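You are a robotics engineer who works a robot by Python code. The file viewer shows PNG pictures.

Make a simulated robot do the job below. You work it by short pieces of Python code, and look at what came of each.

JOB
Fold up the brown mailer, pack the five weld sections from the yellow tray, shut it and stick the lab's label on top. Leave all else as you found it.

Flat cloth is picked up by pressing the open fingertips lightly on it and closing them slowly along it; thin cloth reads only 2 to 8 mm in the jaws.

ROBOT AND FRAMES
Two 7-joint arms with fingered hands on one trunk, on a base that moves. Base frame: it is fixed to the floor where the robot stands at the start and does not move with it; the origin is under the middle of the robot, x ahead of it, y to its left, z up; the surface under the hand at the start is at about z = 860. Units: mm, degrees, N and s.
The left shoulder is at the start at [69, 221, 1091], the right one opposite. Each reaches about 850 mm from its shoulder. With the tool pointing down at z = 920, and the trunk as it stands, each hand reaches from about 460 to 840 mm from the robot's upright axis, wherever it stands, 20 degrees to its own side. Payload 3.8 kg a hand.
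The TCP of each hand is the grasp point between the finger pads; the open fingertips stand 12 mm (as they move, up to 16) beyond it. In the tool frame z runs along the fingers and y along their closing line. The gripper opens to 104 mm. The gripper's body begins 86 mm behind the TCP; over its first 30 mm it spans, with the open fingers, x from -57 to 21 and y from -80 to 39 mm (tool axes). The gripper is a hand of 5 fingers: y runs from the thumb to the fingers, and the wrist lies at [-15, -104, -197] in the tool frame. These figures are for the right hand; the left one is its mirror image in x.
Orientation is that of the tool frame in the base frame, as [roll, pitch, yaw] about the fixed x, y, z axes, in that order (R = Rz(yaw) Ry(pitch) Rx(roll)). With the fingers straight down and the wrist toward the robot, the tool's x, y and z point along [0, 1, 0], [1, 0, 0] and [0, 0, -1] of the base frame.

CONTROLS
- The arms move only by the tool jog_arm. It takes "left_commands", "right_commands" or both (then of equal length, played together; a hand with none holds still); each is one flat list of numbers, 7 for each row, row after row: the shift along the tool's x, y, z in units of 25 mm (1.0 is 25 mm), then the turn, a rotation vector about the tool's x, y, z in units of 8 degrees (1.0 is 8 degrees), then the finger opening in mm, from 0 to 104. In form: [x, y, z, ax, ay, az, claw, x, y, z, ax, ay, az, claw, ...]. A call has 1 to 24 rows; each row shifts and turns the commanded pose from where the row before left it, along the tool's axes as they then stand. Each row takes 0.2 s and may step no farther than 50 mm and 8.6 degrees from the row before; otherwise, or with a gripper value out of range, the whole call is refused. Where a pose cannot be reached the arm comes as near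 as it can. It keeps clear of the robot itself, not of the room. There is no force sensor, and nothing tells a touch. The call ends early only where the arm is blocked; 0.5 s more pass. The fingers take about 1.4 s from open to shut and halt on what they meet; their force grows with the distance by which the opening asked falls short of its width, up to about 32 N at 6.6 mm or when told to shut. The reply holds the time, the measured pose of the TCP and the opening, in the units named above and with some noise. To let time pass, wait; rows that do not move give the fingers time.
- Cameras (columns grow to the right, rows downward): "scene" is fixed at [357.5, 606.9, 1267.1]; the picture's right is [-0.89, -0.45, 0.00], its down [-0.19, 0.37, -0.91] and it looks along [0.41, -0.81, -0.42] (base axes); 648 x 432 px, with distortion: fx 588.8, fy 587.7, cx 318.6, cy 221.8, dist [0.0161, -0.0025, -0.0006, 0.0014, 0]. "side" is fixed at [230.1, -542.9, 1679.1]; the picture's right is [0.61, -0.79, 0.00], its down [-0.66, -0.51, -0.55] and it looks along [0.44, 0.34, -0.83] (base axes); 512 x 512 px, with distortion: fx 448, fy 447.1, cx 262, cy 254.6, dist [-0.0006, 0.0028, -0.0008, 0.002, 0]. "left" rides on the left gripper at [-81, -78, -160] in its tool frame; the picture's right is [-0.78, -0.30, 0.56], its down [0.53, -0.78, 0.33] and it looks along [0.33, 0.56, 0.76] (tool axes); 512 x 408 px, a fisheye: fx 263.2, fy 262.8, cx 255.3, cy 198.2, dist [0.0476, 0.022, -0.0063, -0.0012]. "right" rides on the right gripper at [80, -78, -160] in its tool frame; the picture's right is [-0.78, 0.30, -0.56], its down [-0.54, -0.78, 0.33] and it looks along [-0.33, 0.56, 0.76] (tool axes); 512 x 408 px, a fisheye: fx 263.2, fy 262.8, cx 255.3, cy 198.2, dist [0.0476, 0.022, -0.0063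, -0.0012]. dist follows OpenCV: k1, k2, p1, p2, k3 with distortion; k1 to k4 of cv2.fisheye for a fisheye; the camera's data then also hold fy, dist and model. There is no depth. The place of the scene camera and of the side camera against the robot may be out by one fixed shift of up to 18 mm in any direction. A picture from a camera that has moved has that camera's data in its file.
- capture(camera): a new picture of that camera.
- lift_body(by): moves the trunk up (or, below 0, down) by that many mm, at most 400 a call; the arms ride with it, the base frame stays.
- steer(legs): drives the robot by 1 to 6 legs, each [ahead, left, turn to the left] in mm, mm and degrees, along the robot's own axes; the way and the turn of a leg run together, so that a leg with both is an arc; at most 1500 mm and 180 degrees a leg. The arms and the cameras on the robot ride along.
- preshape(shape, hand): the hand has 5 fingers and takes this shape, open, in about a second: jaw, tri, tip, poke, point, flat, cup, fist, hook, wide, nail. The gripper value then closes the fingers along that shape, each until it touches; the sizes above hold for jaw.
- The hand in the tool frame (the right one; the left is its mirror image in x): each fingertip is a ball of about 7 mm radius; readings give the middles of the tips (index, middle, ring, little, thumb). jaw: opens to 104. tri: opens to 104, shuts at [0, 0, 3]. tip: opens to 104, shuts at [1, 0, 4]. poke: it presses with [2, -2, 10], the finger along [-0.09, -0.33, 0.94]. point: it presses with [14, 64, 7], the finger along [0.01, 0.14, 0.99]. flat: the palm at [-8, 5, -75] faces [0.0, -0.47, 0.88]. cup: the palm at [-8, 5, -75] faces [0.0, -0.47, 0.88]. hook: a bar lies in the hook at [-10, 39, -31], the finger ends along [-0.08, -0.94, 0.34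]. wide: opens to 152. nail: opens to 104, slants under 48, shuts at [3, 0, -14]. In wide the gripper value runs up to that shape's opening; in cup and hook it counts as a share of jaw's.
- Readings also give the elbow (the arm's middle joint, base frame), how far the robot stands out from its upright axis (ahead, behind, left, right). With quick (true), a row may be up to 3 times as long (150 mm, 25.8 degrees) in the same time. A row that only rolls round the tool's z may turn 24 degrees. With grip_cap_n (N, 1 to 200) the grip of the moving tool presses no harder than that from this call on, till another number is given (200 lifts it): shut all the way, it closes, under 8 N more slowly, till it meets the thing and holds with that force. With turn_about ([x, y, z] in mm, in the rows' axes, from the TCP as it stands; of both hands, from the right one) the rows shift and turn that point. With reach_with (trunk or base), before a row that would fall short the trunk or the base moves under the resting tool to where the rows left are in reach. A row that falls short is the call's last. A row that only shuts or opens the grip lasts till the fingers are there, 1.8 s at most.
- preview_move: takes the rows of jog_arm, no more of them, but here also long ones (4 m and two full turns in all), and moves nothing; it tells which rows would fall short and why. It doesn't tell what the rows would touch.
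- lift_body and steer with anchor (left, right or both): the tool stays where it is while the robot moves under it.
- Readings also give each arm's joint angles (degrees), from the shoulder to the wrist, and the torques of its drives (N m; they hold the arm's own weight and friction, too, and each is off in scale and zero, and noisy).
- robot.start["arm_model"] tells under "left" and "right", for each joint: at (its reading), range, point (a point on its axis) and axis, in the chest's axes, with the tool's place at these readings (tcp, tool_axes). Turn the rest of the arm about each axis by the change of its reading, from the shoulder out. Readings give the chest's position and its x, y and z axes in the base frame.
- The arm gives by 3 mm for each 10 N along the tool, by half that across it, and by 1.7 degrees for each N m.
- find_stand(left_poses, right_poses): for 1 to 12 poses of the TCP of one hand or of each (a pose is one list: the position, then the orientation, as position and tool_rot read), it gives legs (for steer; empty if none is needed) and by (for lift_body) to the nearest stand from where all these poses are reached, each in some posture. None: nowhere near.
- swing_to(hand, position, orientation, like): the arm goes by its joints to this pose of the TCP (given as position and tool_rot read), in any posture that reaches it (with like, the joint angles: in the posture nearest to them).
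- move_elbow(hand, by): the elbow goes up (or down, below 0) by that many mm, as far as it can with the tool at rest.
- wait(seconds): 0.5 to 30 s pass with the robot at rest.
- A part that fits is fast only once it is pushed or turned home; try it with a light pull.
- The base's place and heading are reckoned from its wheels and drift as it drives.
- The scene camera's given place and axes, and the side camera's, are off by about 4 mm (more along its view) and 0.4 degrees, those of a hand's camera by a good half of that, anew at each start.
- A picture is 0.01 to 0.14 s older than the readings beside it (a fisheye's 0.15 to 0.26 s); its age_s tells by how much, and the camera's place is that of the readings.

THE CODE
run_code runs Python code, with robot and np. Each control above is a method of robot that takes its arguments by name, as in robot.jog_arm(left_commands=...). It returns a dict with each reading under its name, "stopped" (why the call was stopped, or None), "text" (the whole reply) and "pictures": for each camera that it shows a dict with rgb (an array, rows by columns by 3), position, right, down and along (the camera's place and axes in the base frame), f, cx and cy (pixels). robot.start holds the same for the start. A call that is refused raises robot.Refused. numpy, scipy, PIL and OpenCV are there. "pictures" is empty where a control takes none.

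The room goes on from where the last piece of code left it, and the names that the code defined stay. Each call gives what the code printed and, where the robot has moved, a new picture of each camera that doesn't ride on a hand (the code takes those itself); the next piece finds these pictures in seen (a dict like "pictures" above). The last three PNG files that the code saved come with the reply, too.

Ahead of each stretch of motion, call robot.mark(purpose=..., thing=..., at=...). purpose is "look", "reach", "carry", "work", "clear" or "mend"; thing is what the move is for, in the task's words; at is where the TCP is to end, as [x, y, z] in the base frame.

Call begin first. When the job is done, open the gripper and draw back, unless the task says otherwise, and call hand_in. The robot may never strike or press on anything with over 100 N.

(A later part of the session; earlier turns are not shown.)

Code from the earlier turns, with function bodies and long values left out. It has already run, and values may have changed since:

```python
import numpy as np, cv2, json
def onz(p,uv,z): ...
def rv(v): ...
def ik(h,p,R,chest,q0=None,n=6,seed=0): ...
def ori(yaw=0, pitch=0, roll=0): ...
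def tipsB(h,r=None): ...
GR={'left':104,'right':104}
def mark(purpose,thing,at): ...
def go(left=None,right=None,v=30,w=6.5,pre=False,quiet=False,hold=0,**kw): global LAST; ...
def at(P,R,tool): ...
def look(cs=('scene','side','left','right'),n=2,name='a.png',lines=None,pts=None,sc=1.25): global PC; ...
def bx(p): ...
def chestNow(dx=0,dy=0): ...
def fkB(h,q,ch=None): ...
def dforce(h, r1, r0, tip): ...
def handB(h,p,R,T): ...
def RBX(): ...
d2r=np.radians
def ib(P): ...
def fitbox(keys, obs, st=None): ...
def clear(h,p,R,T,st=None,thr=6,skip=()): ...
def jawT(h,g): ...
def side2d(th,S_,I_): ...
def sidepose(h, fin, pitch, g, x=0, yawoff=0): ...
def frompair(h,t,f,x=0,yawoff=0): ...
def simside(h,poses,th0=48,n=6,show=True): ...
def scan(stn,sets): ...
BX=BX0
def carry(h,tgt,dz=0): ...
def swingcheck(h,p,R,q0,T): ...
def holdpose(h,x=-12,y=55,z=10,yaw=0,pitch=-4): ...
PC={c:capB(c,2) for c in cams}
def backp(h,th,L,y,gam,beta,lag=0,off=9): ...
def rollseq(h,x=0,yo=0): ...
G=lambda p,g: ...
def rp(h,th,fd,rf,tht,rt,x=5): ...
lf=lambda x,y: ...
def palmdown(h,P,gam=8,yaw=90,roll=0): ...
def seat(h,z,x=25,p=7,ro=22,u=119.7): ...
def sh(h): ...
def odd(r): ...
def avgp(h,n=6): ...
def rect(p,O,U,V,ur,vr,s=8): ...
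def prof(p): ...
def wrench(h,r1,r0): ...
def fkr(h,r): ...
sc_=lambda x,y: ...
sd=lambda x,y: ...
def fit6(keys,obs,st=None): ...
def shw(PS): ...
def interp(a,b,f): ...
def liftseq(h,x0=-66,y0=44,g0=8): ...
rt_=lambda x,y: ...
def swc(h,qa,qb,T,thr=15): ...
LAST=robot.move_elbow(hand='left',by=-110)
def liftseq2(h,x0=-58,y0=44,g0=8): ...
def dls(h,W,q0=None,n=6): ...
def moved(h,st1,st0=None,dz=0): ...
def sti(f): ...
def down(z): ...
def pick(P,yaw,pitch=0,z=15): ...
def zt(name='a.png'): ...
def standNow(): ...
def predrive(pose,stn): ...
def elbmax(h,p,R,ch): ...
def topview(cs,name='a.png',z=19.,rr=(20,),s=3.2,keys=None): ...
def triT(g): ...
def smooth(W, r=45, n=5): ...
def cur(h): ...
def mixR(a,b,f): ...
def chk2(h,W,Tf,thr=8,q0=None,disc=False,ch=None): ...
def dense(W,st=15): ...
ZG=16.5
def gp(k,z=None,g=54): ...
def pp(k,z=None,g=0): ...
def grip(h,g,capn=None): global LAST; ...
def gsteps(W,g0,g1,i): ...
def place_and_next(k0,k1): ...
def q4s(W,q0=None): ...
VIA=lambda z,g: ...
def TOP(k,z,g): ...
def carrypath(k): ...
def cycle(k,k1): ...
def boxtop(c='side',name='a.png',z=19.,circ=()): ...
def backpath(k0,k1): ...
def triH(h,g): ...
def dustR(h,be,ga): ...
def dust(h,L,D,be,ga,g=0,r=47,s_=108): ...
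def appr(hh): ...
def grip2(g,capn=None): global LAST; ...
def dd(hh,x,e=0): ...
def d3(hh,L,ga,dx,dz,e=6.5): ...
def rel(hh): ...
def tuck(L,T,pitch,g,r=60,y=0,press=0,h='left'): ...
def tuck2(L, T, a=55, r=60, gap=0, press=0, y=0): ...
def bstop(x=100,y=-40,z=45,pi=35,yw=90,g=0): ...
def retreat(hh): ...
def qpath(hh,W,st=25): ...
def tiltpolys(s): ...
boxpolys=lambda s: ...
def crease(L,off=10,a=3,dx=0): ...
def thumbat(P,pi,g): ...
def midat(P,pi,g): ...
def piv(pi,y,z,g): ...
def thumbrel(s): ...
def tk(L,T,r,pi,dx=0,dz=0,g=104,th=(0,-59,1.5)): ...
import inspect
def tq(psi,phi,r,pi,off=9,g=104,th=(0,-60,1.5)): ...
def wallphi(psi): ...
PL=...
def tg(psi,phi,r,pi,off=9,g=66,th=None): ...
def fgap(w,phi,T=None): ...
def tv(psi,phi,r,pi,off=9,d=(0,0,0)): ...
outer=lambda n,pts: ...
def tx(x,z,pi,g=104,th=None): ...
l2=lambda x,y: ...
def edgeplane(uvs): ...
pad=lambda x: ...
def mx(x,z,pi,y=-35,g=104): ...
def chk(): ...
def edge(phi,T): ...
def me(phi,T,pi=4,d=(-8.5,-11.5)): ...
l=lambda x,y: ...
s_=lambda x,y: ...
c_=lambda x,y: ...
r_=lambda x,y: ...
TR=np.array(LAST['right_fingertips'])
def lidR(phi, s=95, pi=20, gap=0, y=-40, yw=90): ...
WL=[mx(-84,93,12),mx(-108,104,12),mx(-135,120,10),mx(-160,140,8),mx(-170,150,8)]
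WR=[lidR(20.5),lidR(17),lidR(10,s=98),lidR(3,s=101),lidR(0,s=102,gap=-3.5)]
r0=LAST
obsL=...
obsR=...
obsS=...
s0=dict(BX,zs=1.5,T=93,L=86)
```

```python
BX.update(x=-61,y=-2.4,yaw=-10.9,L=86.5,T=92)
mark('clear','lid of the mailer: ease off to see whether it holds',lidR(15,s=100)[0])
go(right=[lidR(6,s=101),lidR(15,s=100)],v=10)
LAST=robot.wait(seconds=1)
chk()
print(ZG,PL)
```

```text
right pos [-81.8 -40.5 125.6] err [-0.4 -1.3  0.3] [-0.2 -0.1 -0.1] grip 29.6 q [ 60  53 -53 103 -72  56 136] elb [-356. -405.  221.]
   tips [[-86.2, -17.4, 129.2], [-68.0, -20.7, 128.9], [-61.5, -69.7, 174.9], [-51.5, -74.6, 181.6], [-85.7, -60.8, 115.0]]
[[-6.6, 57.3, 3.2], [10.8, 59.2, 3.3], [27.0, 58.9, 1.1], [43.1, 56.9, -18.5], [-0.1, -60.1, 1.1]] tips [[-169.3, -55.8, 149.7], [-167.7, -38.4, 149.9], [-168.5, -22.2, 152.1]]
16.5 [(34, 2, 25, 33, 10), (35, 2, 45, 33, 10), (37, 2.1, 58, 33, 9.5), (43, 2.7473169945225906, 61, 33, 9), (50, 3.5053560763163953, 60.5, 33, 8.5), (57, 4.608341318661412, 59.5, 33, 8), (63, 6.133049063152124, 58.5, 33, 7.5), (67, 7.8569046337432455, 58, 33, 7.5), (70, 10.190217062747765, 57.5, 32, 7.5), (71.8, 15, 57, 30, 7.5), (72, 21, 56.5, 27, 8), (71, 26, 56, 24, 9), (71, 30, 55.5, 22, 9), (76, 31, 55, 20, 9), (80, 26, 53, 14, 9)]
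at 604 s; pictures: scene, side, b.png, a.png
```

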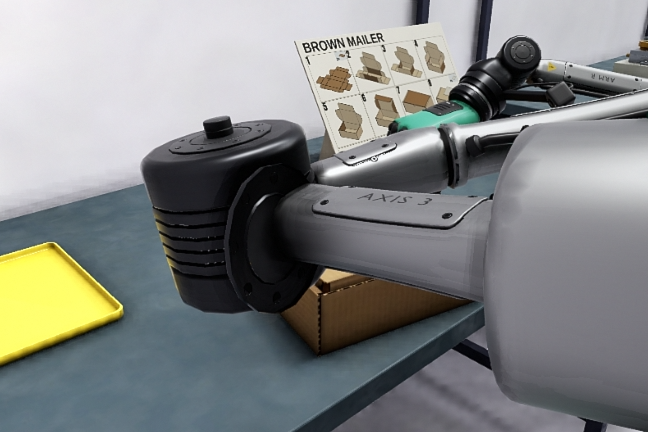

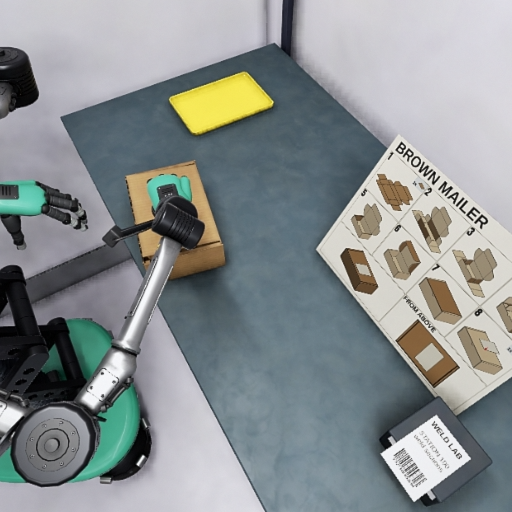

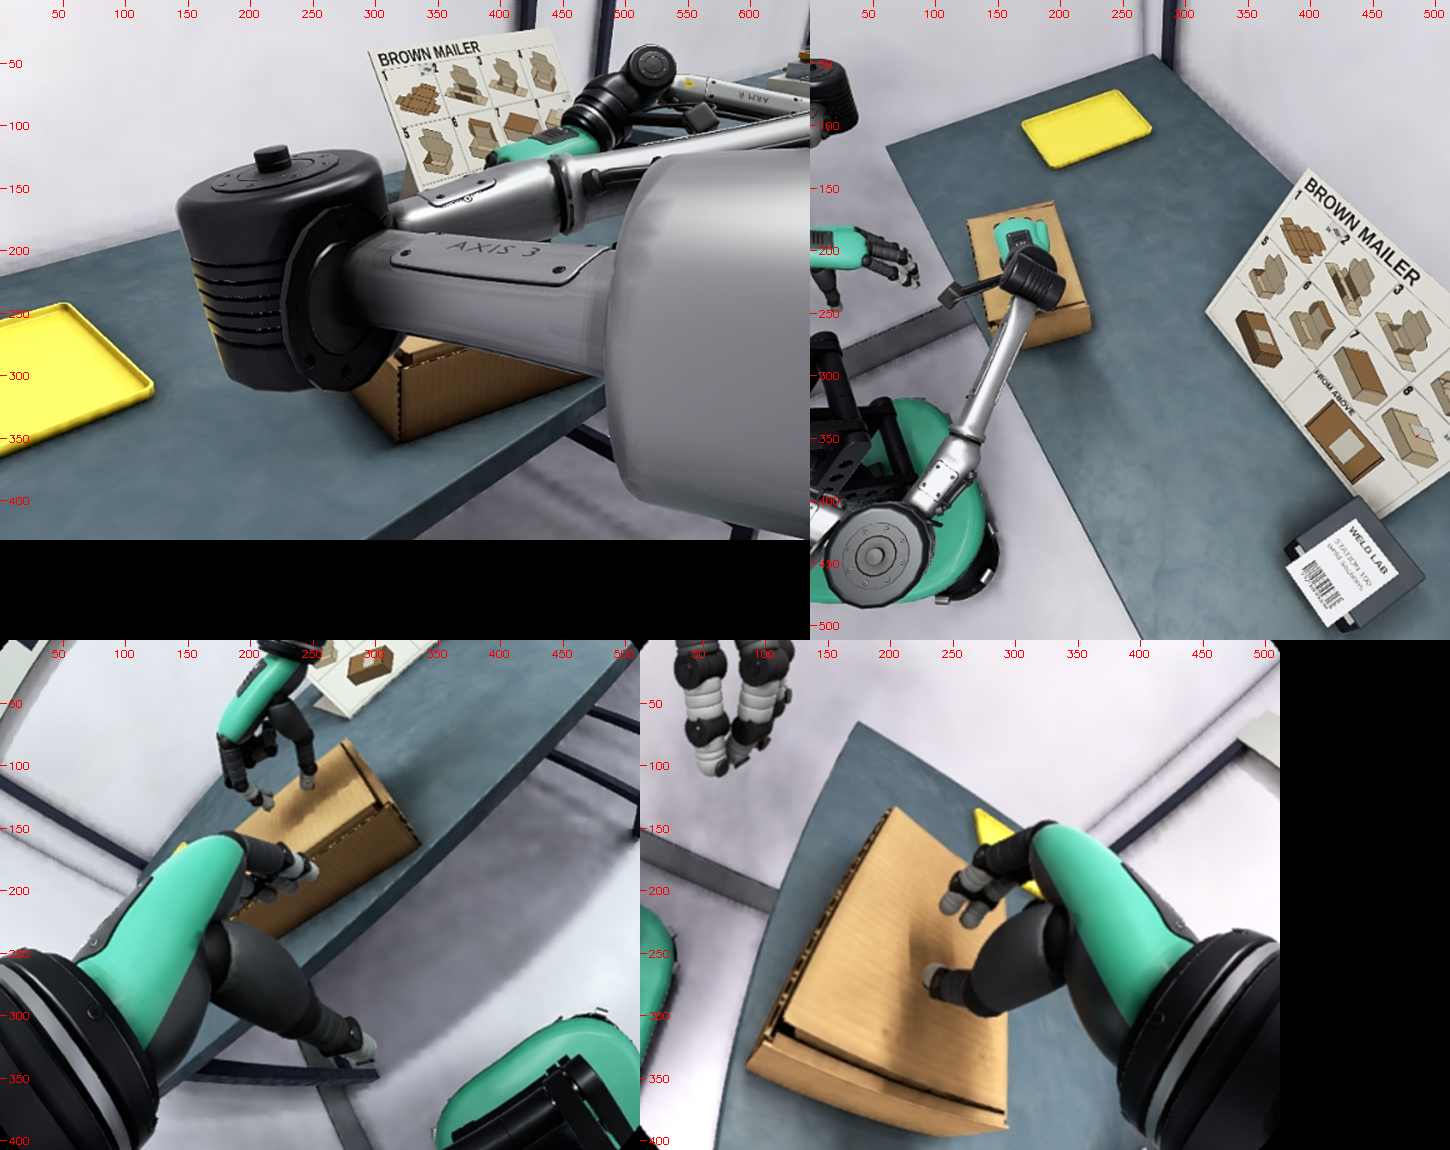

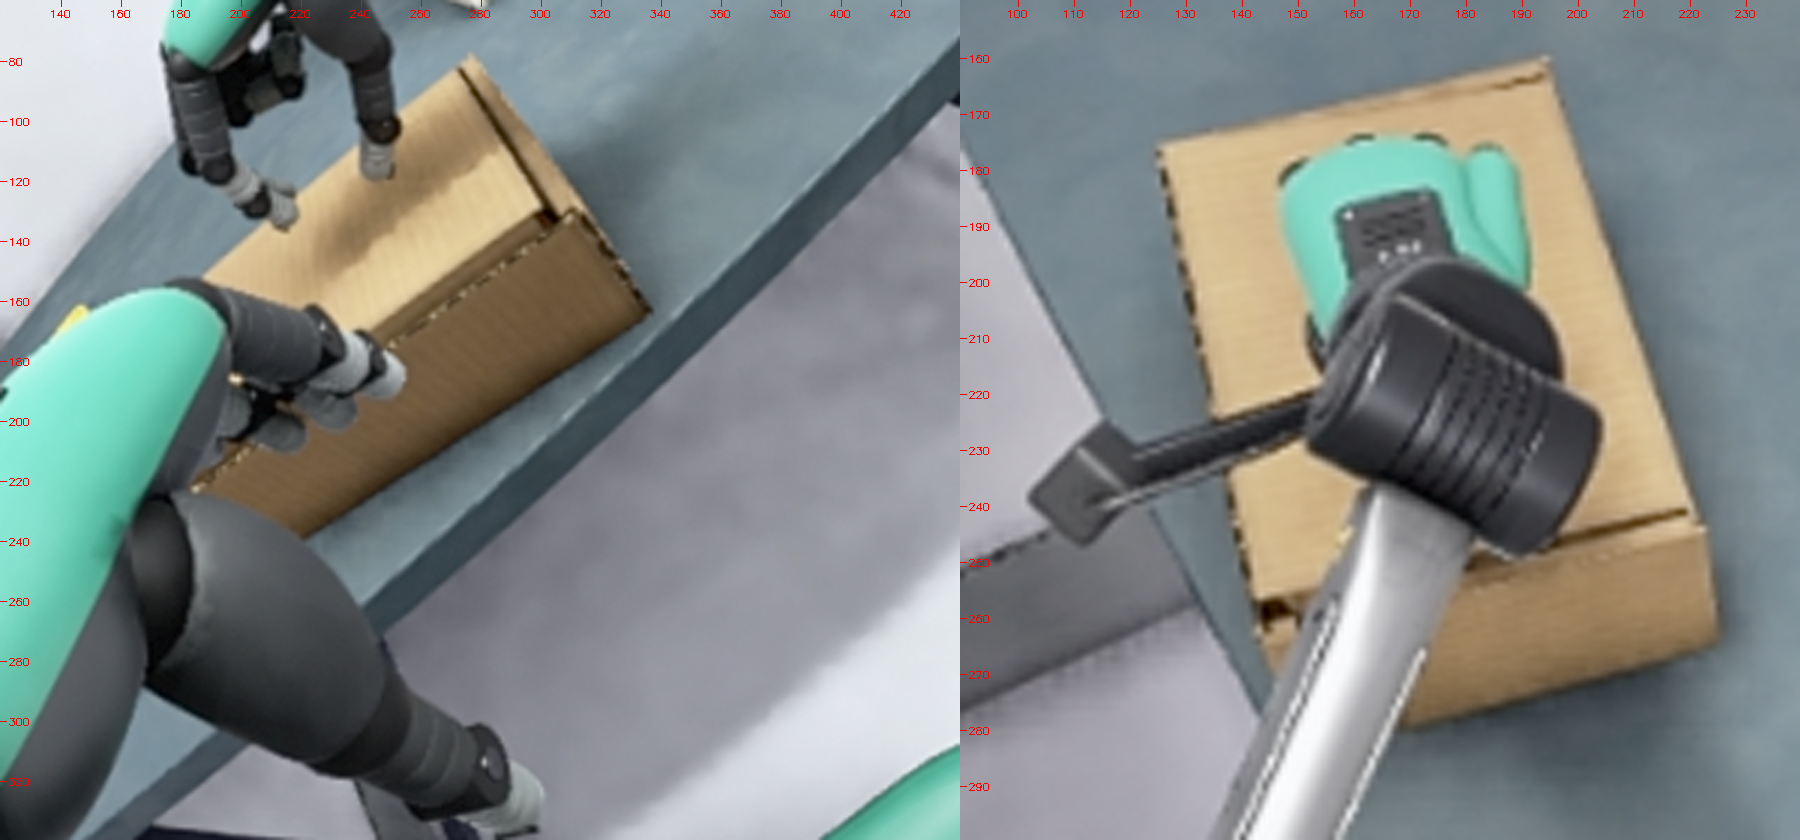

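```python
GT=92
THB={'left':jawT('left',GT)[4],'right':triT(GT)[4] }
print(THB, triT(GT).round(1).tolist(), jawT('left',GT).round(1).tolist())
def Ry_(a): return rv([0,d2r(a),0])
def sq(h,th=0,out=0,dz=0,pi=26,pre=-17,x=-46,z=60,g=GT):
    s=1 if h=='left' else -1;M=Ry_(th);pv=np.array([80,0,0.])
    P=pv+M@(np.array([x,s*(124.5+7.5+out),z+dz])-pv);R=RBX()@M@Ry_(pre)@ori(-s*90,pi)
    return at(bx(P),R,THB[h]),R,g
Tf={'left':lambda g:jawT('left',g),'right':lambda g:triT(g)}
for h in ('left','right'):
    q=np.array(LAST[h+'_joint angles'])
    p0=cur(h);Wd=dense([p0,sq(h,0,22,70)],25)
    for w in Wd: e,q=ik(h,w[0],w[1],chestNow(),q,n=1)
    for w,th in [(sq(h,0,22,70),0),(sq(h,0,14,6),0),(sq(h,0,-7),0),(sq(h,15,-7),15),(sq(h,30,-7),30)]:
        e,q=ik(h,w[0],w[1],chestNow(),q,n=1);print(h,th,ib(w[0]).round(),round(e),q.round().astype(int),fkB(h,q)[2][3].round(),clear(h,w[0],w[1],Tf[h](GT),BX,12) if th==0 else '',ib(w[0]+Tf[h](GT)[1]@w[1].T).round())
```

```text
{'left': array([ -0.        , -52.67307692,   2.11538462]), 'right': array([ -0.        , -52.67307692,   2.11538462])} [[-8.5, 52.4, 4.4], [9.1, 53.0, 5.1], [26.5, -7.5, -50.3], [37.0, -8.9, -57.5], [-0.0, -52.7, 2.1]] [[-6.0, 52.4, 4.4], [11.0, 53.0, 5.1], [27.9, 54.0, 1.1], [42.4, 51.6, -17.1], [-0.0, -52.7, 2.1]]
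left 0 [-53. 108. 154.] 0 [ 119   51 -126   97   -6   50   68] [-345.  468.  384.]  [-48.  58. 175.]
left 0 [-53. 100.  90.] 0 [ 110   49 -125   95   -5   46   60] [-330.  460.  355.] index3/L:9 index3/T:10 [-48.  50. 111.]
left 0 [-53.  79.  84.] 0 [ 108   47 -124   96   -4   43   60] [-322.  452.  353.] thumb3/Ol:-8 thumb3/EFl:-4 thumb3/Il:-1 thumb3/Dl:3 index3/L:3 thumb2/Ol:3 index3/T:5 thumb2/EFl:7 middle3/L:8 thumb2/Il:9 [-48.  29. 105.]
left 15 [-27.  79. 116.] 0 [ 111   36 -125   81   -1   57   76] [-292.  410.  370.]  [-17.  29. 135.]
left 30 [  7.  79. 139.] 0 [ 107   23 -125   56    4   76   90] [-259.  349.  358.]  [ 21.  29. 155.]
right 0 [ -53. -108.  154.] 0 [ 45  77 -43 123 -58  40 113] [-454. -469.  272.]  [-67. -58. 169.]
right 0 [ -53. -100.   90.] 0 [ 40  74 -47 120 -60  35 106] [-450. -463.  248.] middle3/L:7 middle3/T:8 ring2/L:11 ring3/L:12 [-67. -50. 105.]
right 0 [-53. -79.  84.] 0 [ 42  70 -50 120 -66  34 111] [-437. -455.  235.] thumb3/Or:-8 thumb3/EFr:-4 thumb3/Ir:-1 middle3/L:1 thumb3/Dr:3 thumb2/Or:3 middle3/T:3 ring2/T:3 ring2/L:3 ring3/T:4 ring3/L:4 thumb2/EFr:7 index3/L:8 thumb2/Ir:9 ring2/Dr:10 ring3/Dr:11 little2/L:11 little2/T:11 little3/L:12 little3/T:12 [-67. -29.  99.]
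right 15 [-27. -79. 116.] 0 [ 52  62 -50 108 -60  50 122] [-400. -436.  227.]  [-37. -29. 134.]
right 30 [  7. -79. 139.] 0 [ 61  53 -51  91 -55  64 130] [-356. -406.  225.]  [  2. -29. 160.]
at 604 s; pictures: none, as the robot has not moved
```

```python
IX=np.array([-6.2,58,3.0])
def sqL(th=0,out=0,dz=0,dx=0,x=-46,z=58):
    M=Ry_(th);pv=np.array([80,0,0.]);P=pv+M@(np.array([x+dx,124.5+7.3+out,z+dz])-pv);R=RBX()@Ry_(th*.5)@ori(-10,22,-22)
    return at(bx(P),R,IX),R,104
def sqR(th=0,out=0,dz=0): return sq('right',th,out,dz,pi=29,pre=-14,z=60)
TfR=lambda g:triT(g)*[-1,1,1]
WL=smooth([cur('left'),sqL(0,30,65,-50),sqL(0,16,5),sqL(0,-1)],[50,14])
WR=smooth([cur('right'),sqR(0,22,60),sqR(0,16,4),sqR(0,-1)],[35,14])
q=chk2('left',dense([cur('left')]+WL,12),lambda g:jawT('left',g),8)
for th in (0,15,30):
    w=sqL(th,-1);e,q=ik('left',w[0],w[1],chestNow(),q,n=1);print(round(e),q.round().astype(int),fkB('left',q)[2][3].round())
GR_=GR['right'];q=chk2('right',[(w[0],w[1],GT) for w in dense([cur('right')]+WR,12)],TfR,8)
for th in (0,15,30):
    w=sqR(th,-7);e,q=ik('right',w[0],w[1],chestNow(),q,n=1);print(round(e),q.round().astype(int),fkB('right',q)[2][3].round())
print(len(WL),len(WR));print(clear('right',*sqR(0,-7)[:2],TfR(GT),BX,12))
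```

```text
e58 elbow y 545 [97, 73, -123, 132, -6, -26, 111] {'index3/Ol': (-1.0, 26), 'index3/EFl': (3.0, 26), 'index2/Ol': (5.0, 26), 'index3/Il': (6.0, 26)}
0 [  97   73 -123  132   -6  -26  111] [-430.  527.  308.]
0 [ 113   69 -127  130   31  -26   89] [-414.  520.  341.]
0 [ 120   63 -126  123   64  -29   70] [-390.  503.  371.]
e0 elbow y 465 [38, 70, -45, 118, -58, 37, 105] {'thumb3/Or': (-2.0, 13), 'thumb3/EFr': (2.0, 13), 'thumb3/Ir': (5.0, 13), 'index3/L': (8.0, 13)}
0 [ 39  69 -46 118 -60  37 107] [-438. -452.  227.]
0 [ 49  62 -47 106 -56  51 120] [-401. -434.  221.]
0 [ 59  52 -50  89 -52  65 129] [-357. -405.  219.]
11 11
thumb3/Or:-8 thumb3/EFr:-4 thumb3/Ir:-1 thumb3/Dr:3 thumb2/Or:4 index3/L:8 thumb2/EFr:8 index3/T:9 thumb2/Ir:10
at 604 s; pictures: none, as the robot has not moved
```

```python
def sqL(th=0,out=0,dz=0,dx=0,x=-46,z=58,o=(-10,22,-22),tip=IX,f=.5,g=104):
    M=Ry_(th);pv=np.array([80,0,0.]);P=pv+M@(np.array([x+dx,124.5+7.3+out,z+dz])-pv);R=RBX()@Ry_(th*f)@ori(*o)
    return at(bx(P),R,tip),R,g
ch=chestNow();q00=np.array(LAST['left_joint angles'])
def trial(**kw):
    W=dense([cur('left'),sqL(0,28,65,-30,**kw),sqL(0,14,5,**kw),sqL(0,-1,**kw),sqL(15,-1,**kw),sqL(30,-1,**kw)],30)
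    q=q00.copy();em=0;ey=0;tr=0;m6=999
    for w in W:
        e,q2=ik('left',w[0],w[1],ch,q,n=1);tr+=abs(q2-q).max();q=q2;em=max(em,e);ey=max(ey,fkB('left',q,ch)[2][3][1]);m6=min(m6,abs(q[5]))
    w=sqL(0,0,**kw)
    return round(em),round(ey),round(tr),round(m6),q.round().astype(int).tolist(),clear('left',w[0],w[1],jawT('left',104),BX,3)
for yw in (0,-20,20):
  for pi in (-10,5,20):
    for ro in (-5,-15):
        print((yw,pi,ro),*trial(o=(yw,pi,ro)))
```

```text
(0, -10, -5) 16 490 158 45 [126, 36, -122, 98, 108, -63, 44] index2/Ol:-0 index3/Ol:0
(0, -10, -15) 21 511 173 37 [125, 42, -122, 98, 114, -58, 40] index3/Ol:0
(0, 5, -5) 28 518 177 48 [126, 46, -121, 114, 84, -55, 61] index2/Ol:-0 index3/Ol:0
(0, 5, -15) 33 533 191 38 [123, 51, -120, 114, 87, -49, 60] index3/Ol:0
(0, 20, -5) 45 525 185 48 [122, 52, -123, 126, 54, -52, 81] index2/Ol:-0 index3/Ol:0
(0, 20, -15) 48 537 204 38 [124, 55, -126, 126, 54, -44, 87] index3/Ol:0
(-20, -10, -5) 19 502 187 38 [124, 38, -123, 92, 119, -61, 13] index2/Ol:-2 index3/Ol:-1 index2/EFl:2 index3/EFl:3
(-20, -10, -15) 21 512 196 37 [120, 41, -121, 88, 128, -62, 8] index3/Ol:0 index2/Ol:1
(-20, 5, -5) 31 533 204 30 [122, 51, -120, 107, 101, -48, 24] index2/Ol:-0 index3/Ol:0
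(-20, 5, -15) 33 536 214 22 [120, 53, -121, 104, 113, -45, 17] index3/Ol:0 index2/Ol:3
(-20, 20, -5) 46 544 243 23 [120, 61, -123, 119, 77, -33, 40] index3/Ol:0 index2/Ol:1
(-20, 20, -15) 45 545 262 15 [110, 64, -113, 117, 87, -33, 34] index3/Ol:0
(20, -10, -5) 12 460 134 54 [128, 31, -122, 99, 102, -68, 70] index3/Ol:1 index2/Ol:2
(20, -10, -15) 17 494 152 46 [127, 39, -121, 104, 102, -61, 72] index3/Ol:1
(20, 5, -5) 20 469 146 63 [125, 36, -119, 114, 78, -68, 88] index2/Ol:-0 index3/Ol:0
(20, 5, -15) 28 497 175 56 [124, 43, -119, 117, 75, -62, 93] index3/Ol:1 index2/Ol:3
(20, 20, -5) 30 458 158 68 [112, 40, -110, 124, 51, -79, 100] index2/Ol:-3 index3/Ol:-1 index2/EFl:2 index3/EFl:3
(20, 20, -15) 39 477 168 66 [112, 45, -112, 127, 48, -73, 108] index3/Ol:1 index2/Ol:1
at 604 s; pictures: none, as the robot has not moved
```

```python
print(ib(fkB('left',q00)[2][1]).round())
def pathL(**kw):
    a=cur('left');b=sqL(0,24,68,10,**kw);m=(at(bx((-70,0,160)),interp(a,b,.6)[1],IX),interp(a,b,.6)[1],104)
    return [a,m,b,sqL(0,14,5,**kw),sqL(0,-1,**kw)]
def trial(**kw):
    W=dense(pathL(**kw)+[sqL(15,-1,**kw),sqL(30,-1,**kw)],30)
    q=q00.copy();em=0;ey=0;tr=0;m6=999
    for w in W[2:]:
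        e,q2=ik('left',w[0],w[1],ch,q,n=1);tr+=abs(q2-q).max();q=q2;em=max(em,e);ey=max(ey,fkB('left',q,ch)[2][3][1]);m6=min(m6,abs(q[5]))
    w=sqL(0,0,**kw)
    return round(em),round(ey),round(tr),round(m6),q.round().astype(int).tolist(),clear('left',w[0],w[1],jawT('left',104),BX,3)
for yw in (0,15):
  for pi in (-20,-10,0):
    for ro in (-10,-15):
        print((yw,pi,ro),*trial(o=(yw,pi,ro),f=.3))
```

```text
[-513.  161.  322.]
(0, -20, -10) 0 470 89 84 [76, 37, -58, 93, 77, -98, 40] index3/Ol:0 index2/Ol:1
(0, -20, -15) 0 475 91 82 [73, 38, -54, 93, 79, -96, 39] index3/Ol:0 index2/Ol:3
(0, -10, -10) 0 487 86 77 [70, 41, -53, 105, 69, -92, 44] index3/Ol:0 index2/Ol:1
(0, -10, -15) 0 485 88 76 [63, 40, -45, 105, 69, -93, 43] index3/Ol:0
(0, 0, -10) 0 498 84 69 [61, 45, -49, 115, 59, -87, 48] index3/Ol:0 index2/Ol:2
(0, 0, -15) 0 490 91 68 [52, 42, -39, 115, 58, -88, 45] index3/Ol:0
(15, -20, -10) 0 469 75 86 [78, 37, -61, 97, 74, -99, 59] index3/Ol:0
(15, -20, -15) 0 474 77 83 [72, 38, -54, 99, 73, -98, 58] index3/Ol:0
(15, -10, -10) 0 479 73 82 [73, 40, -59, 108, 64, -95, 64] index3/Ol:1 index2/Ol:3
(15, -10, -15) 0 481 73 80 [65, 40, -50, 109, 62, -95, 62] index3/Ol:0
(15, 0, -10) 0 490 80 77 [73, 45, -63, 117, 55, -90, 70] index3/Ol:1 index2/Ol:2
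(15, 0, -15) 0 490 79 75 [61, 43, -51, 119, 52, -91, 67] index3/Ol:1
at 604 s; pictures: none, as the robot has not moved
```

```python
KL=dict(o=(10,-12,-15),f=.3)
WL=smooth(pathL(**KL),[50,45,14]);GR['right']=GT
WR=smooth([cur('right'),sqR(0,22,60),sqR(0,16,4),sqR(0,-1)],[35,14])
WL2=[cur('left')]*3+WL;WR2=WR[:8]+[WR[8]]*(len(WL2)-11)+WR[8:]
print(len(WL2),len(WR2))
chk2('left',dense([cur('left')]+WL,12)[2:],lambda g:jawT('left',g),8)
md=[]
for a,b in zip([cur('left')]+WL2,[cur('right')]+WR2):
    _,C1,r1=handB('left',a[0],a[1],jawT('left',104));_,C2,r2=handB('right',b[0],b[1],TfR(GT));md.append(round((np.linalg.norm(C1[:,None]-C2[None],axis=2)-r1[:,None]-r2[None]).min()))
print(md)
go(left=WL2,right=WR2,v=30,pre=True)
```

```text
19 19
e2 elbow y 500 [76, 60, -77, 125, 63, -68, 68] {'index3/Ol': (-1.0, 22), 'index2/Ol': (3.0, 22), 'index3/EFl': (3.0, 22), 'index3/Il': (6.0, 22), 'index2/EFl': (7.0, 22)}
[124, 98, 91, 86, 43, 43, 54, 69, 87, 145, 164, 177, 183, 185, 184, 184, 182, 178, 167, 161]
15 rows; every row is in reach
left fingertips at the last pose, as now bent (base frame): [[642.0, 130.0, 917.0], [650.0, 144.0, 912.0], [657.0, 159.0, 911.0], [667.0, 177.0, 925.0], [542.0, 187.0, 941.0]]
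right fingertips at the last pose, as now bent (base frame): [[518.0, -26.0, 951.0], [533.0, -35.0, 956.0], [508.0, -84.0, 996.0], [514.0, -93.0, 1004.0], [508.0, -67.0, 933.0]]
at 604 s; pictures: scene, side
```

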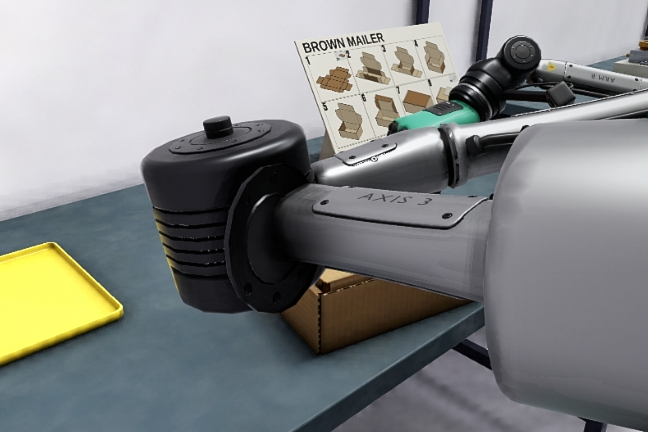

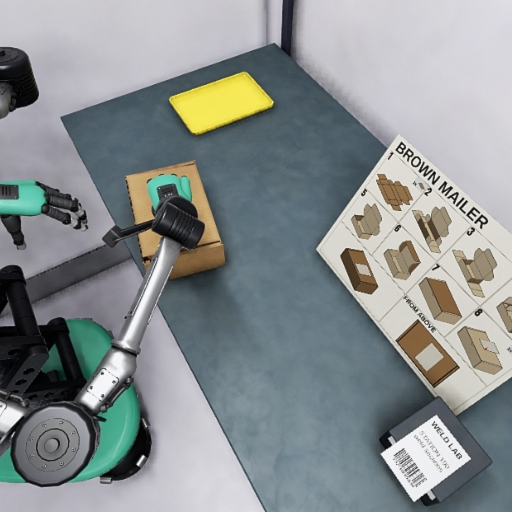

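```python
WL2[-1]=sqL(0,2,**KL);WR2[-1]=sqR(0,2)
mark('mend','mailer: take it between both hands to tip the sections back from the front wall',WR2[-1][0])
ok=go(left=WL2,right=WR2,v=32)
r0=LAST
print(LAST['left_fingertips'],LAST['right_fingertips'])
if ok is not False:
    go(left=[sqL(0,-2,**KL)],right=[sqR(0,-7)],v=6)
    print(dforce('left',LAST,r0,IX)@RBX(),dforce('right',LAST,r0,THB['right'])@RBX());print(LAST['left_fingertips'],LAST['right_fingertips'])
    print(ib(tipsB('left')[0]).round(1),ib(tipsB('right')).round(1).tolist())
look(n=3)
```

```text
left pos [-135.8  150.7   69.6] err [ 1.   2.3 -1.3] [-0.2  0.   0.2] grip 101.3 q [ 74  60 -74 124  63 -68  67] elb [-381.  493.  265.]
   tips [[-80.6, 139.7, 56.8], [-78.5, 156.3, 51.8], [-78.2, 172.6, 49.7], [-75.8, 193.2, 64.3], [-194.8, 154.3, 80.6]]
right pos [-130.3  -80.3   86.9] err [-0.8 -0.5  0.3] [ 0.1  0.1 -0.2] grip 94.0 q [ 37  70 -44 118 -57  37 105] elb [-445. -457.  231.]
   tips [[-135.0, -31.0, 106.3], [-117.6, -34.2, 110.5], [-122.6, -114.8, 136.3], [-114.7, -120.5, 144.9], [-132.3, -126.3, 59.0]]
[[-6.6, 57.3, 3.2], [10.8, 59.2, 3.3], [27.0, 58.9, 1.1], [43.1, 56.9, -18.5], [-0.1, -60.1, 1.1]] [[9.1, 52.3, 3.7], [-9.1, 52.4, 3.9], [-25.6, -6.6, -54.7], [-36.3, -7.1, -62.0], [0.0, -53.7, 3.0]]
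left pos [-136.5  146.9   71. ] err [1.  2.4 0.1] [0.  0.1 0.4] grip 101.3 q [ 74  60 -75 124  62 -69  67] elb [-379.  492.  263.]
   tips [[-79.5, 137.3, 58.1], [-79.3, 152.8, 53.1], [-79.0, 169.0, 51.0], [-76.6, 189.6, 65.8], [-195.5, 150.3, 82.2]]
right pos [-129.2  -72.5   88.6] err [-1.4 -1.6  2. ] [ 0.   0.1 -0.2] grip 92.7 q [ 38  69 -45 118 -60  37 107] elb [-440. -453.  226.]
   tips [[-133.9, -23.2, 107.9], [-116.5, -26.4, 112.1], [-121.6, -106.9, 138.1], [-113.6, -112.6, 146.6], [-131.5, -122.0, 59.9]]
[ 1.74928493 -2.20907271 -1.6       ] [ 1.14715887  4.09072445 -0.4       ]
[[-5.5, 59.0, 2.5], [10.8, 59.2, 3.3], [27.0, 58.9, 1.1], [43.1, 56.9, -18.5], [-0.1, -60.1, 1.1]] [[9.1, 52.3, 3.7], [-9.1, 52.4, 3.9], [-25.6, -6.6, -54.7], [-36.3, -7.1, -62.0], [-0.2, -57.2, 2.1]]
[-44.5 133.7  58.1] [[-67.7, -34.2, 107.9], [-50.0, -34.0, 112.1], [-39.7, -114.1, 138.1], [-30.8, -118.1, 146.6], [-46.6, -130.8, 59.9]]
at 608 s; pictures: scene, side, a.png
```

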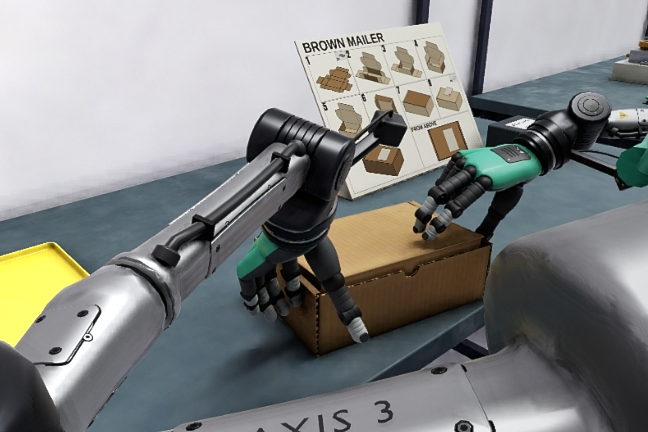

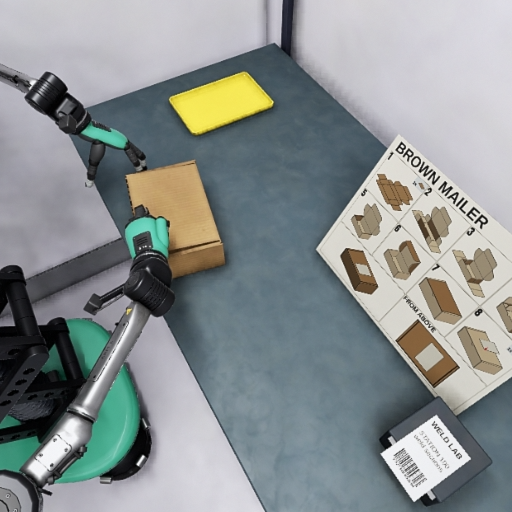

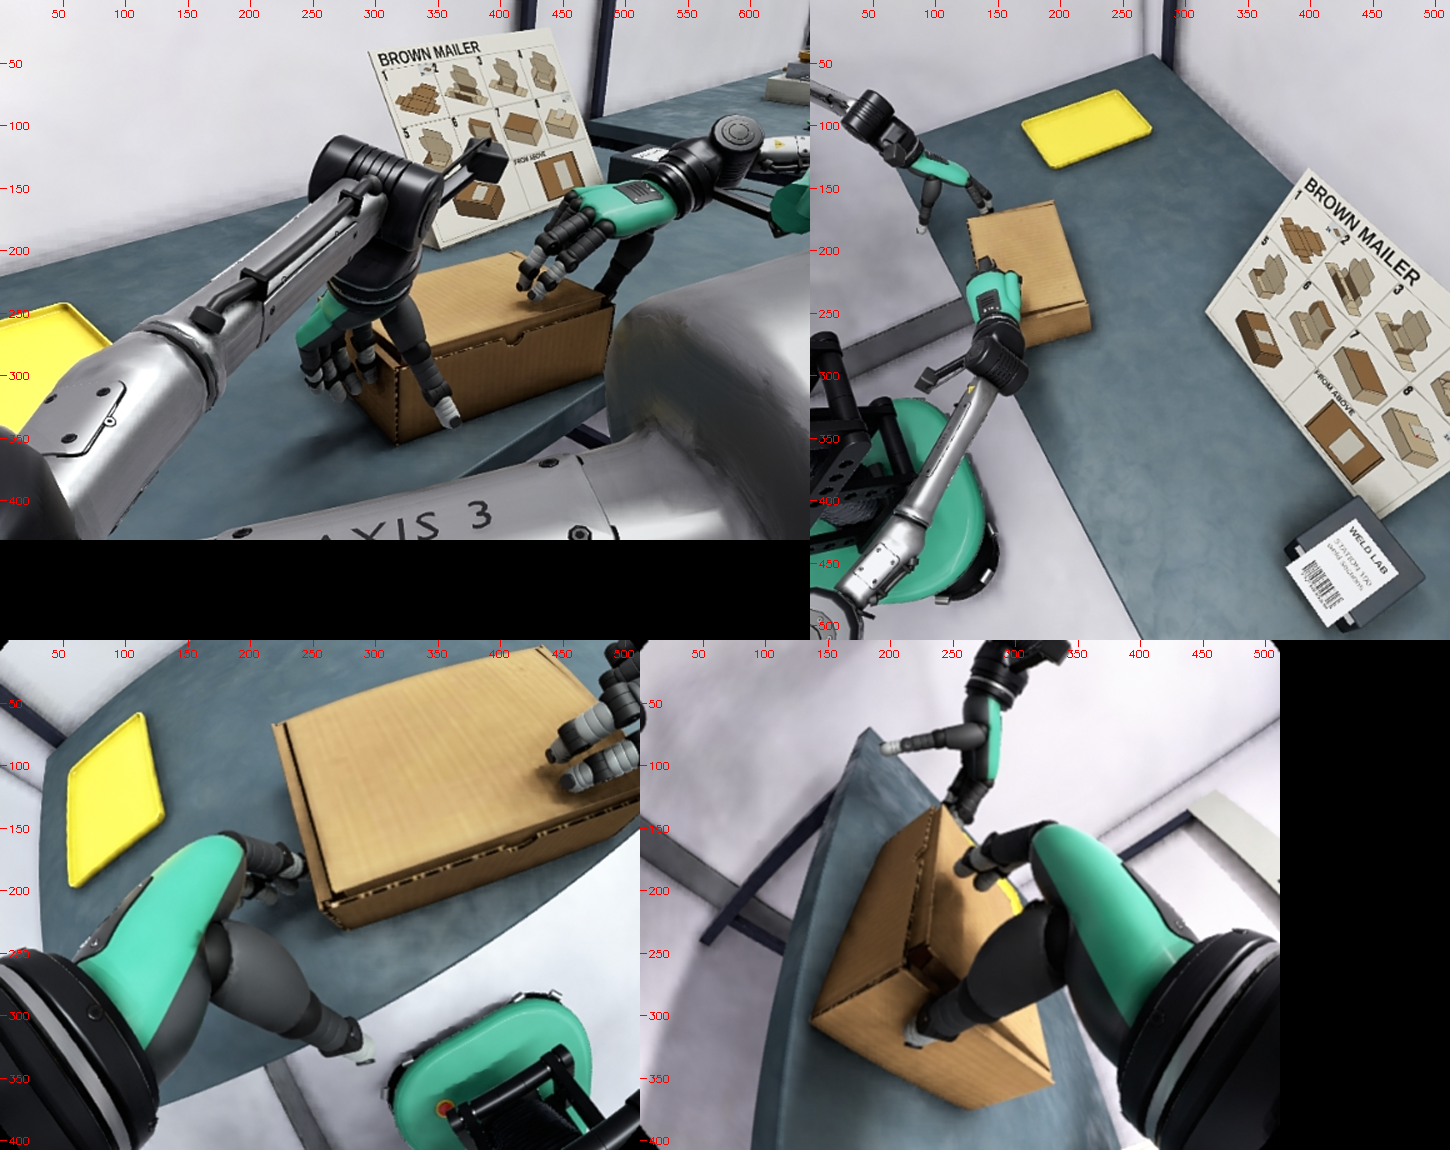

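```python
OL,OR=-4.5,-9.5
ths=[0,3,8,13,17,20,22.5,25,27.5,30]
mark('mend','mailer: tip it back so the sections slide off the front wall',sqR(30,OR)[0])
go(left=[sqL(t,OL,**KL) for t in ths],right=[sqR(t,OR) for t in ths],v=9,hold=2)
print(dforce('left',LAST,r0,IX)@RBX(),dforce('right',LAST,r0,THB['right'])@RBX());print(LAST['left_fingertips'],LAST['right_fingertips'])
look(n=3)
```

```text
left pos [-87.7 136.7 133.4] err [ 2.6  3.8 -1.5] [ 0.4 -0.3  1. ] grip 100.6 q [ 83  47 -71 106  77 -82  60] elb [-321.  450.  285.]
   tips [[-42.2, 128.7, 112.9], [-33.8, 144.0, 107.5], [-33.9, 160.3, 106.0], [-29.6, 180.4, 120.9], [-144.4, 138.9, 153.2]]
right pos [-67.  -83.9 140.4] err [ 0.4 -3.9 -0.9] [-0.7 -0.1  0.1] grip 91.9 q [ 58  52 -49  89 -53  65 129] elb [-355. -404.  221.]
   tips [[-60.7, -36.4, 163.6], [-43.5, -39.6, 158.5], [-36.8, -122.1, 176.8], [-25.8, -128.2, 179.8], [-83.4, -128.2, 112.9]]
[-0.31513892 -8.41134279  3.2       ] [ 0.80909763 11.66341978  5.7       ]
[[-5.0, 50.1, 4.7], [10.8, 59.2, 3.3], [27.0, 58.9, 1.1], [43.1, 56.9, -18.5], [-0.1, -60.1, 1.1]] [[9.1, 52.3, 3.7], [-9.1, 52.4, 3.9], [-25.6, -6.6, -54.7], [-36.3, -7.1, -62.0], [-0.1, -54.6, 3.0]]
at 611 s; pictures: scene, side, a.png
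```

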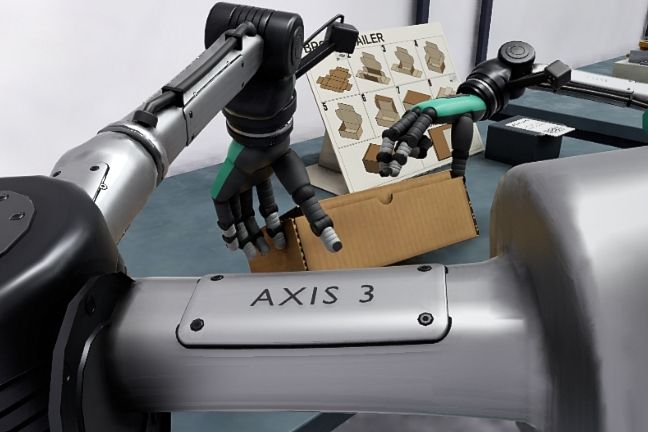

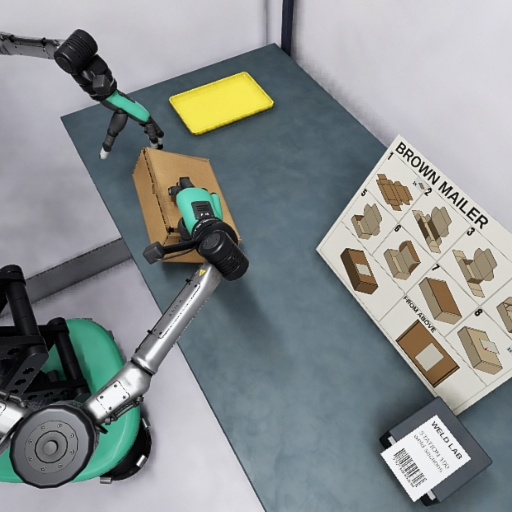

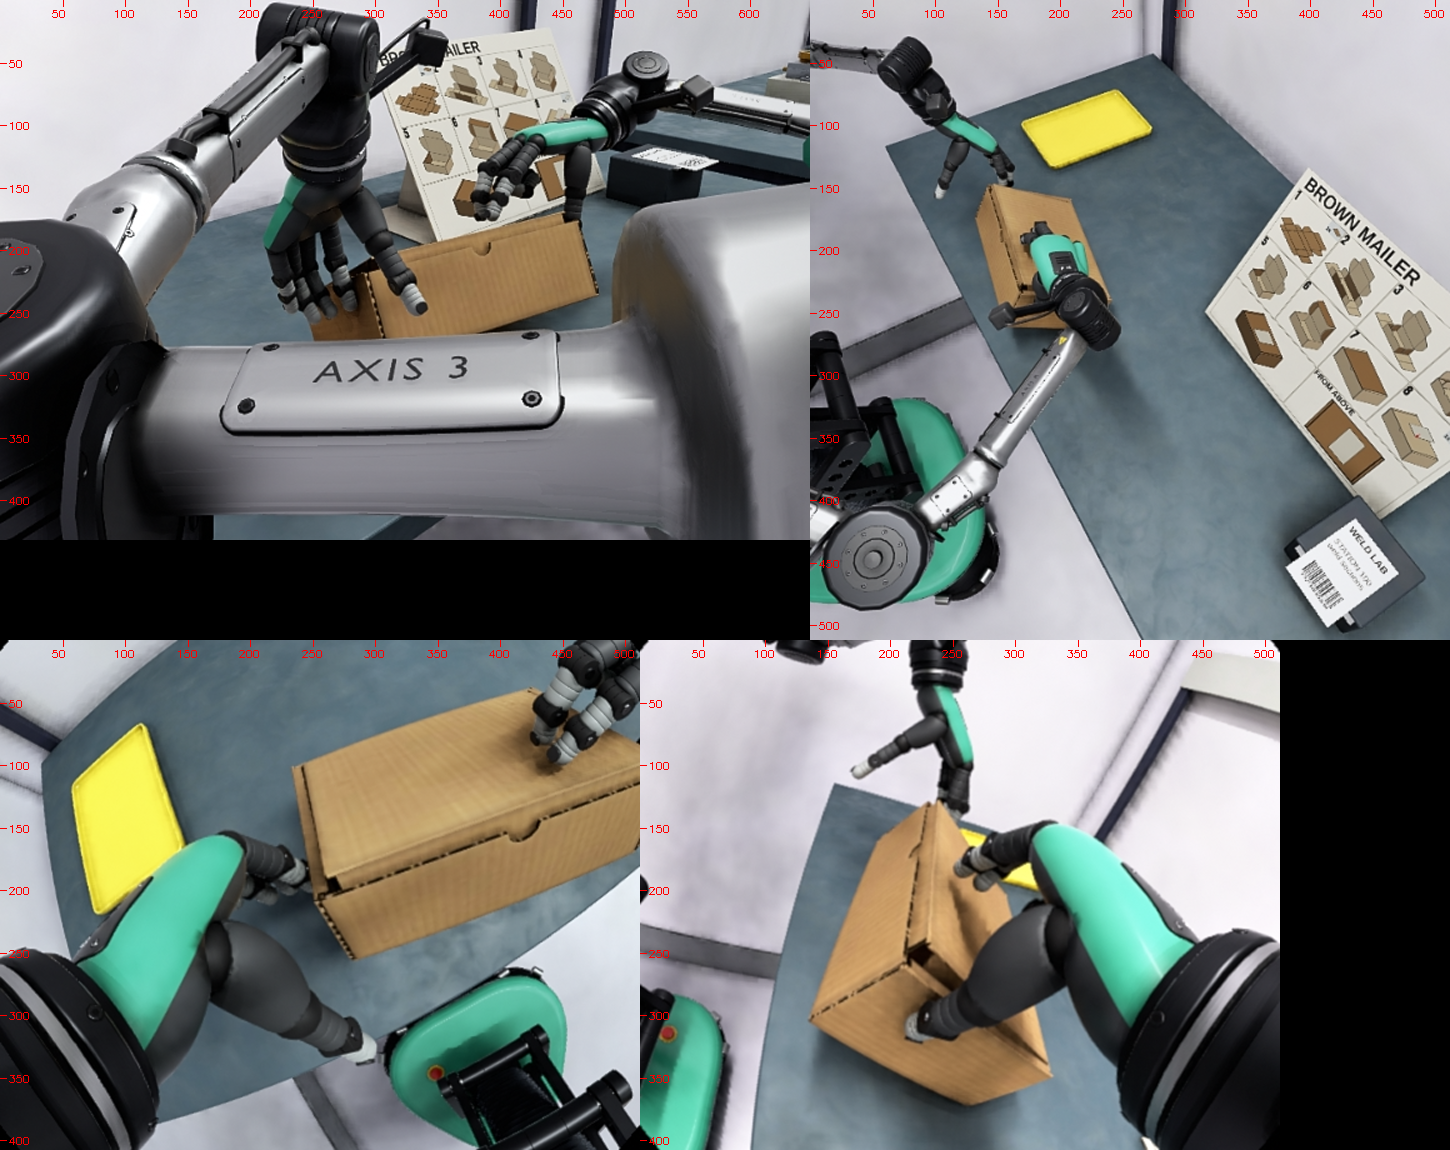

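```python
ths=[26,20,13,7,3,0]
mark('mend','mailer: set it flat again',sqR(0,OR)[0])
go(left=[sqL(t,OL,**KL) for t in ths],right=[sqR(t,OR) for t in ths],v=11)
print(LAST['left_fingertips'],LAST['right_fingertips']);print(ib(tipsB('left')[0]).round(1),ib(tipsB('right')).round(1).tolist())
look(n=3)
```

```text
left pos [-135.6  146.8   70.2] err [ 2.4  4.7 -0.7] [ 0.3 -0.3  1.3] grip 99.8 q [ 72  59 -74 124  61 -69  68] elb [-380.  486.  265.]
   tips [[-86.7, 137.9, 57.5], [-78.3, 153.7, 52.7], [-78.3, 169.9, 50.8], [-76.4, 190.4, 65.6], [-194.7, 149.2, 81.0]]
right pos [-128.7  -71.8   84.6] err [-1.3 -3.2 -2. ] [-0.8  0.1 -0.2] grip 93.5 q [ 39  68 -46 118 -62  37 108] elb [-437. -453.  229.]
   tips [[-133.4, -22.1, 103.2], [-116.0, -25.3, 107.5], [-121.0, -105.5, 134.5], [-113.0, -111.0, 143.1], [-129.8, -119.0, 57.2]]
[[-5.6, 50.8, 4.4], [10.8, 59.2, 3.3], [27.0, 58.9, 1.1], [43.1, 56.9, -18.5], [-0.1, -60.1, 1.1]] [[9.1, 52.3, 3.7], [-9.1, 52.4, 3.9], [-25.6, -6.6, -54.7], [-36.3, -7.1, -62.0], [-1.0, -54.5, 3.1]]
[-51.8 132.9  57.5] [[-67.3, -33.1, 103.2], [-49.7, -32.9, 107.5], [-39.4, -112.6, 134.5], [-30.5, -116.5, 143.1], [-45.5, -127.5, 57.2]]
at 614 s; pictures: scene, side, a.png
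```

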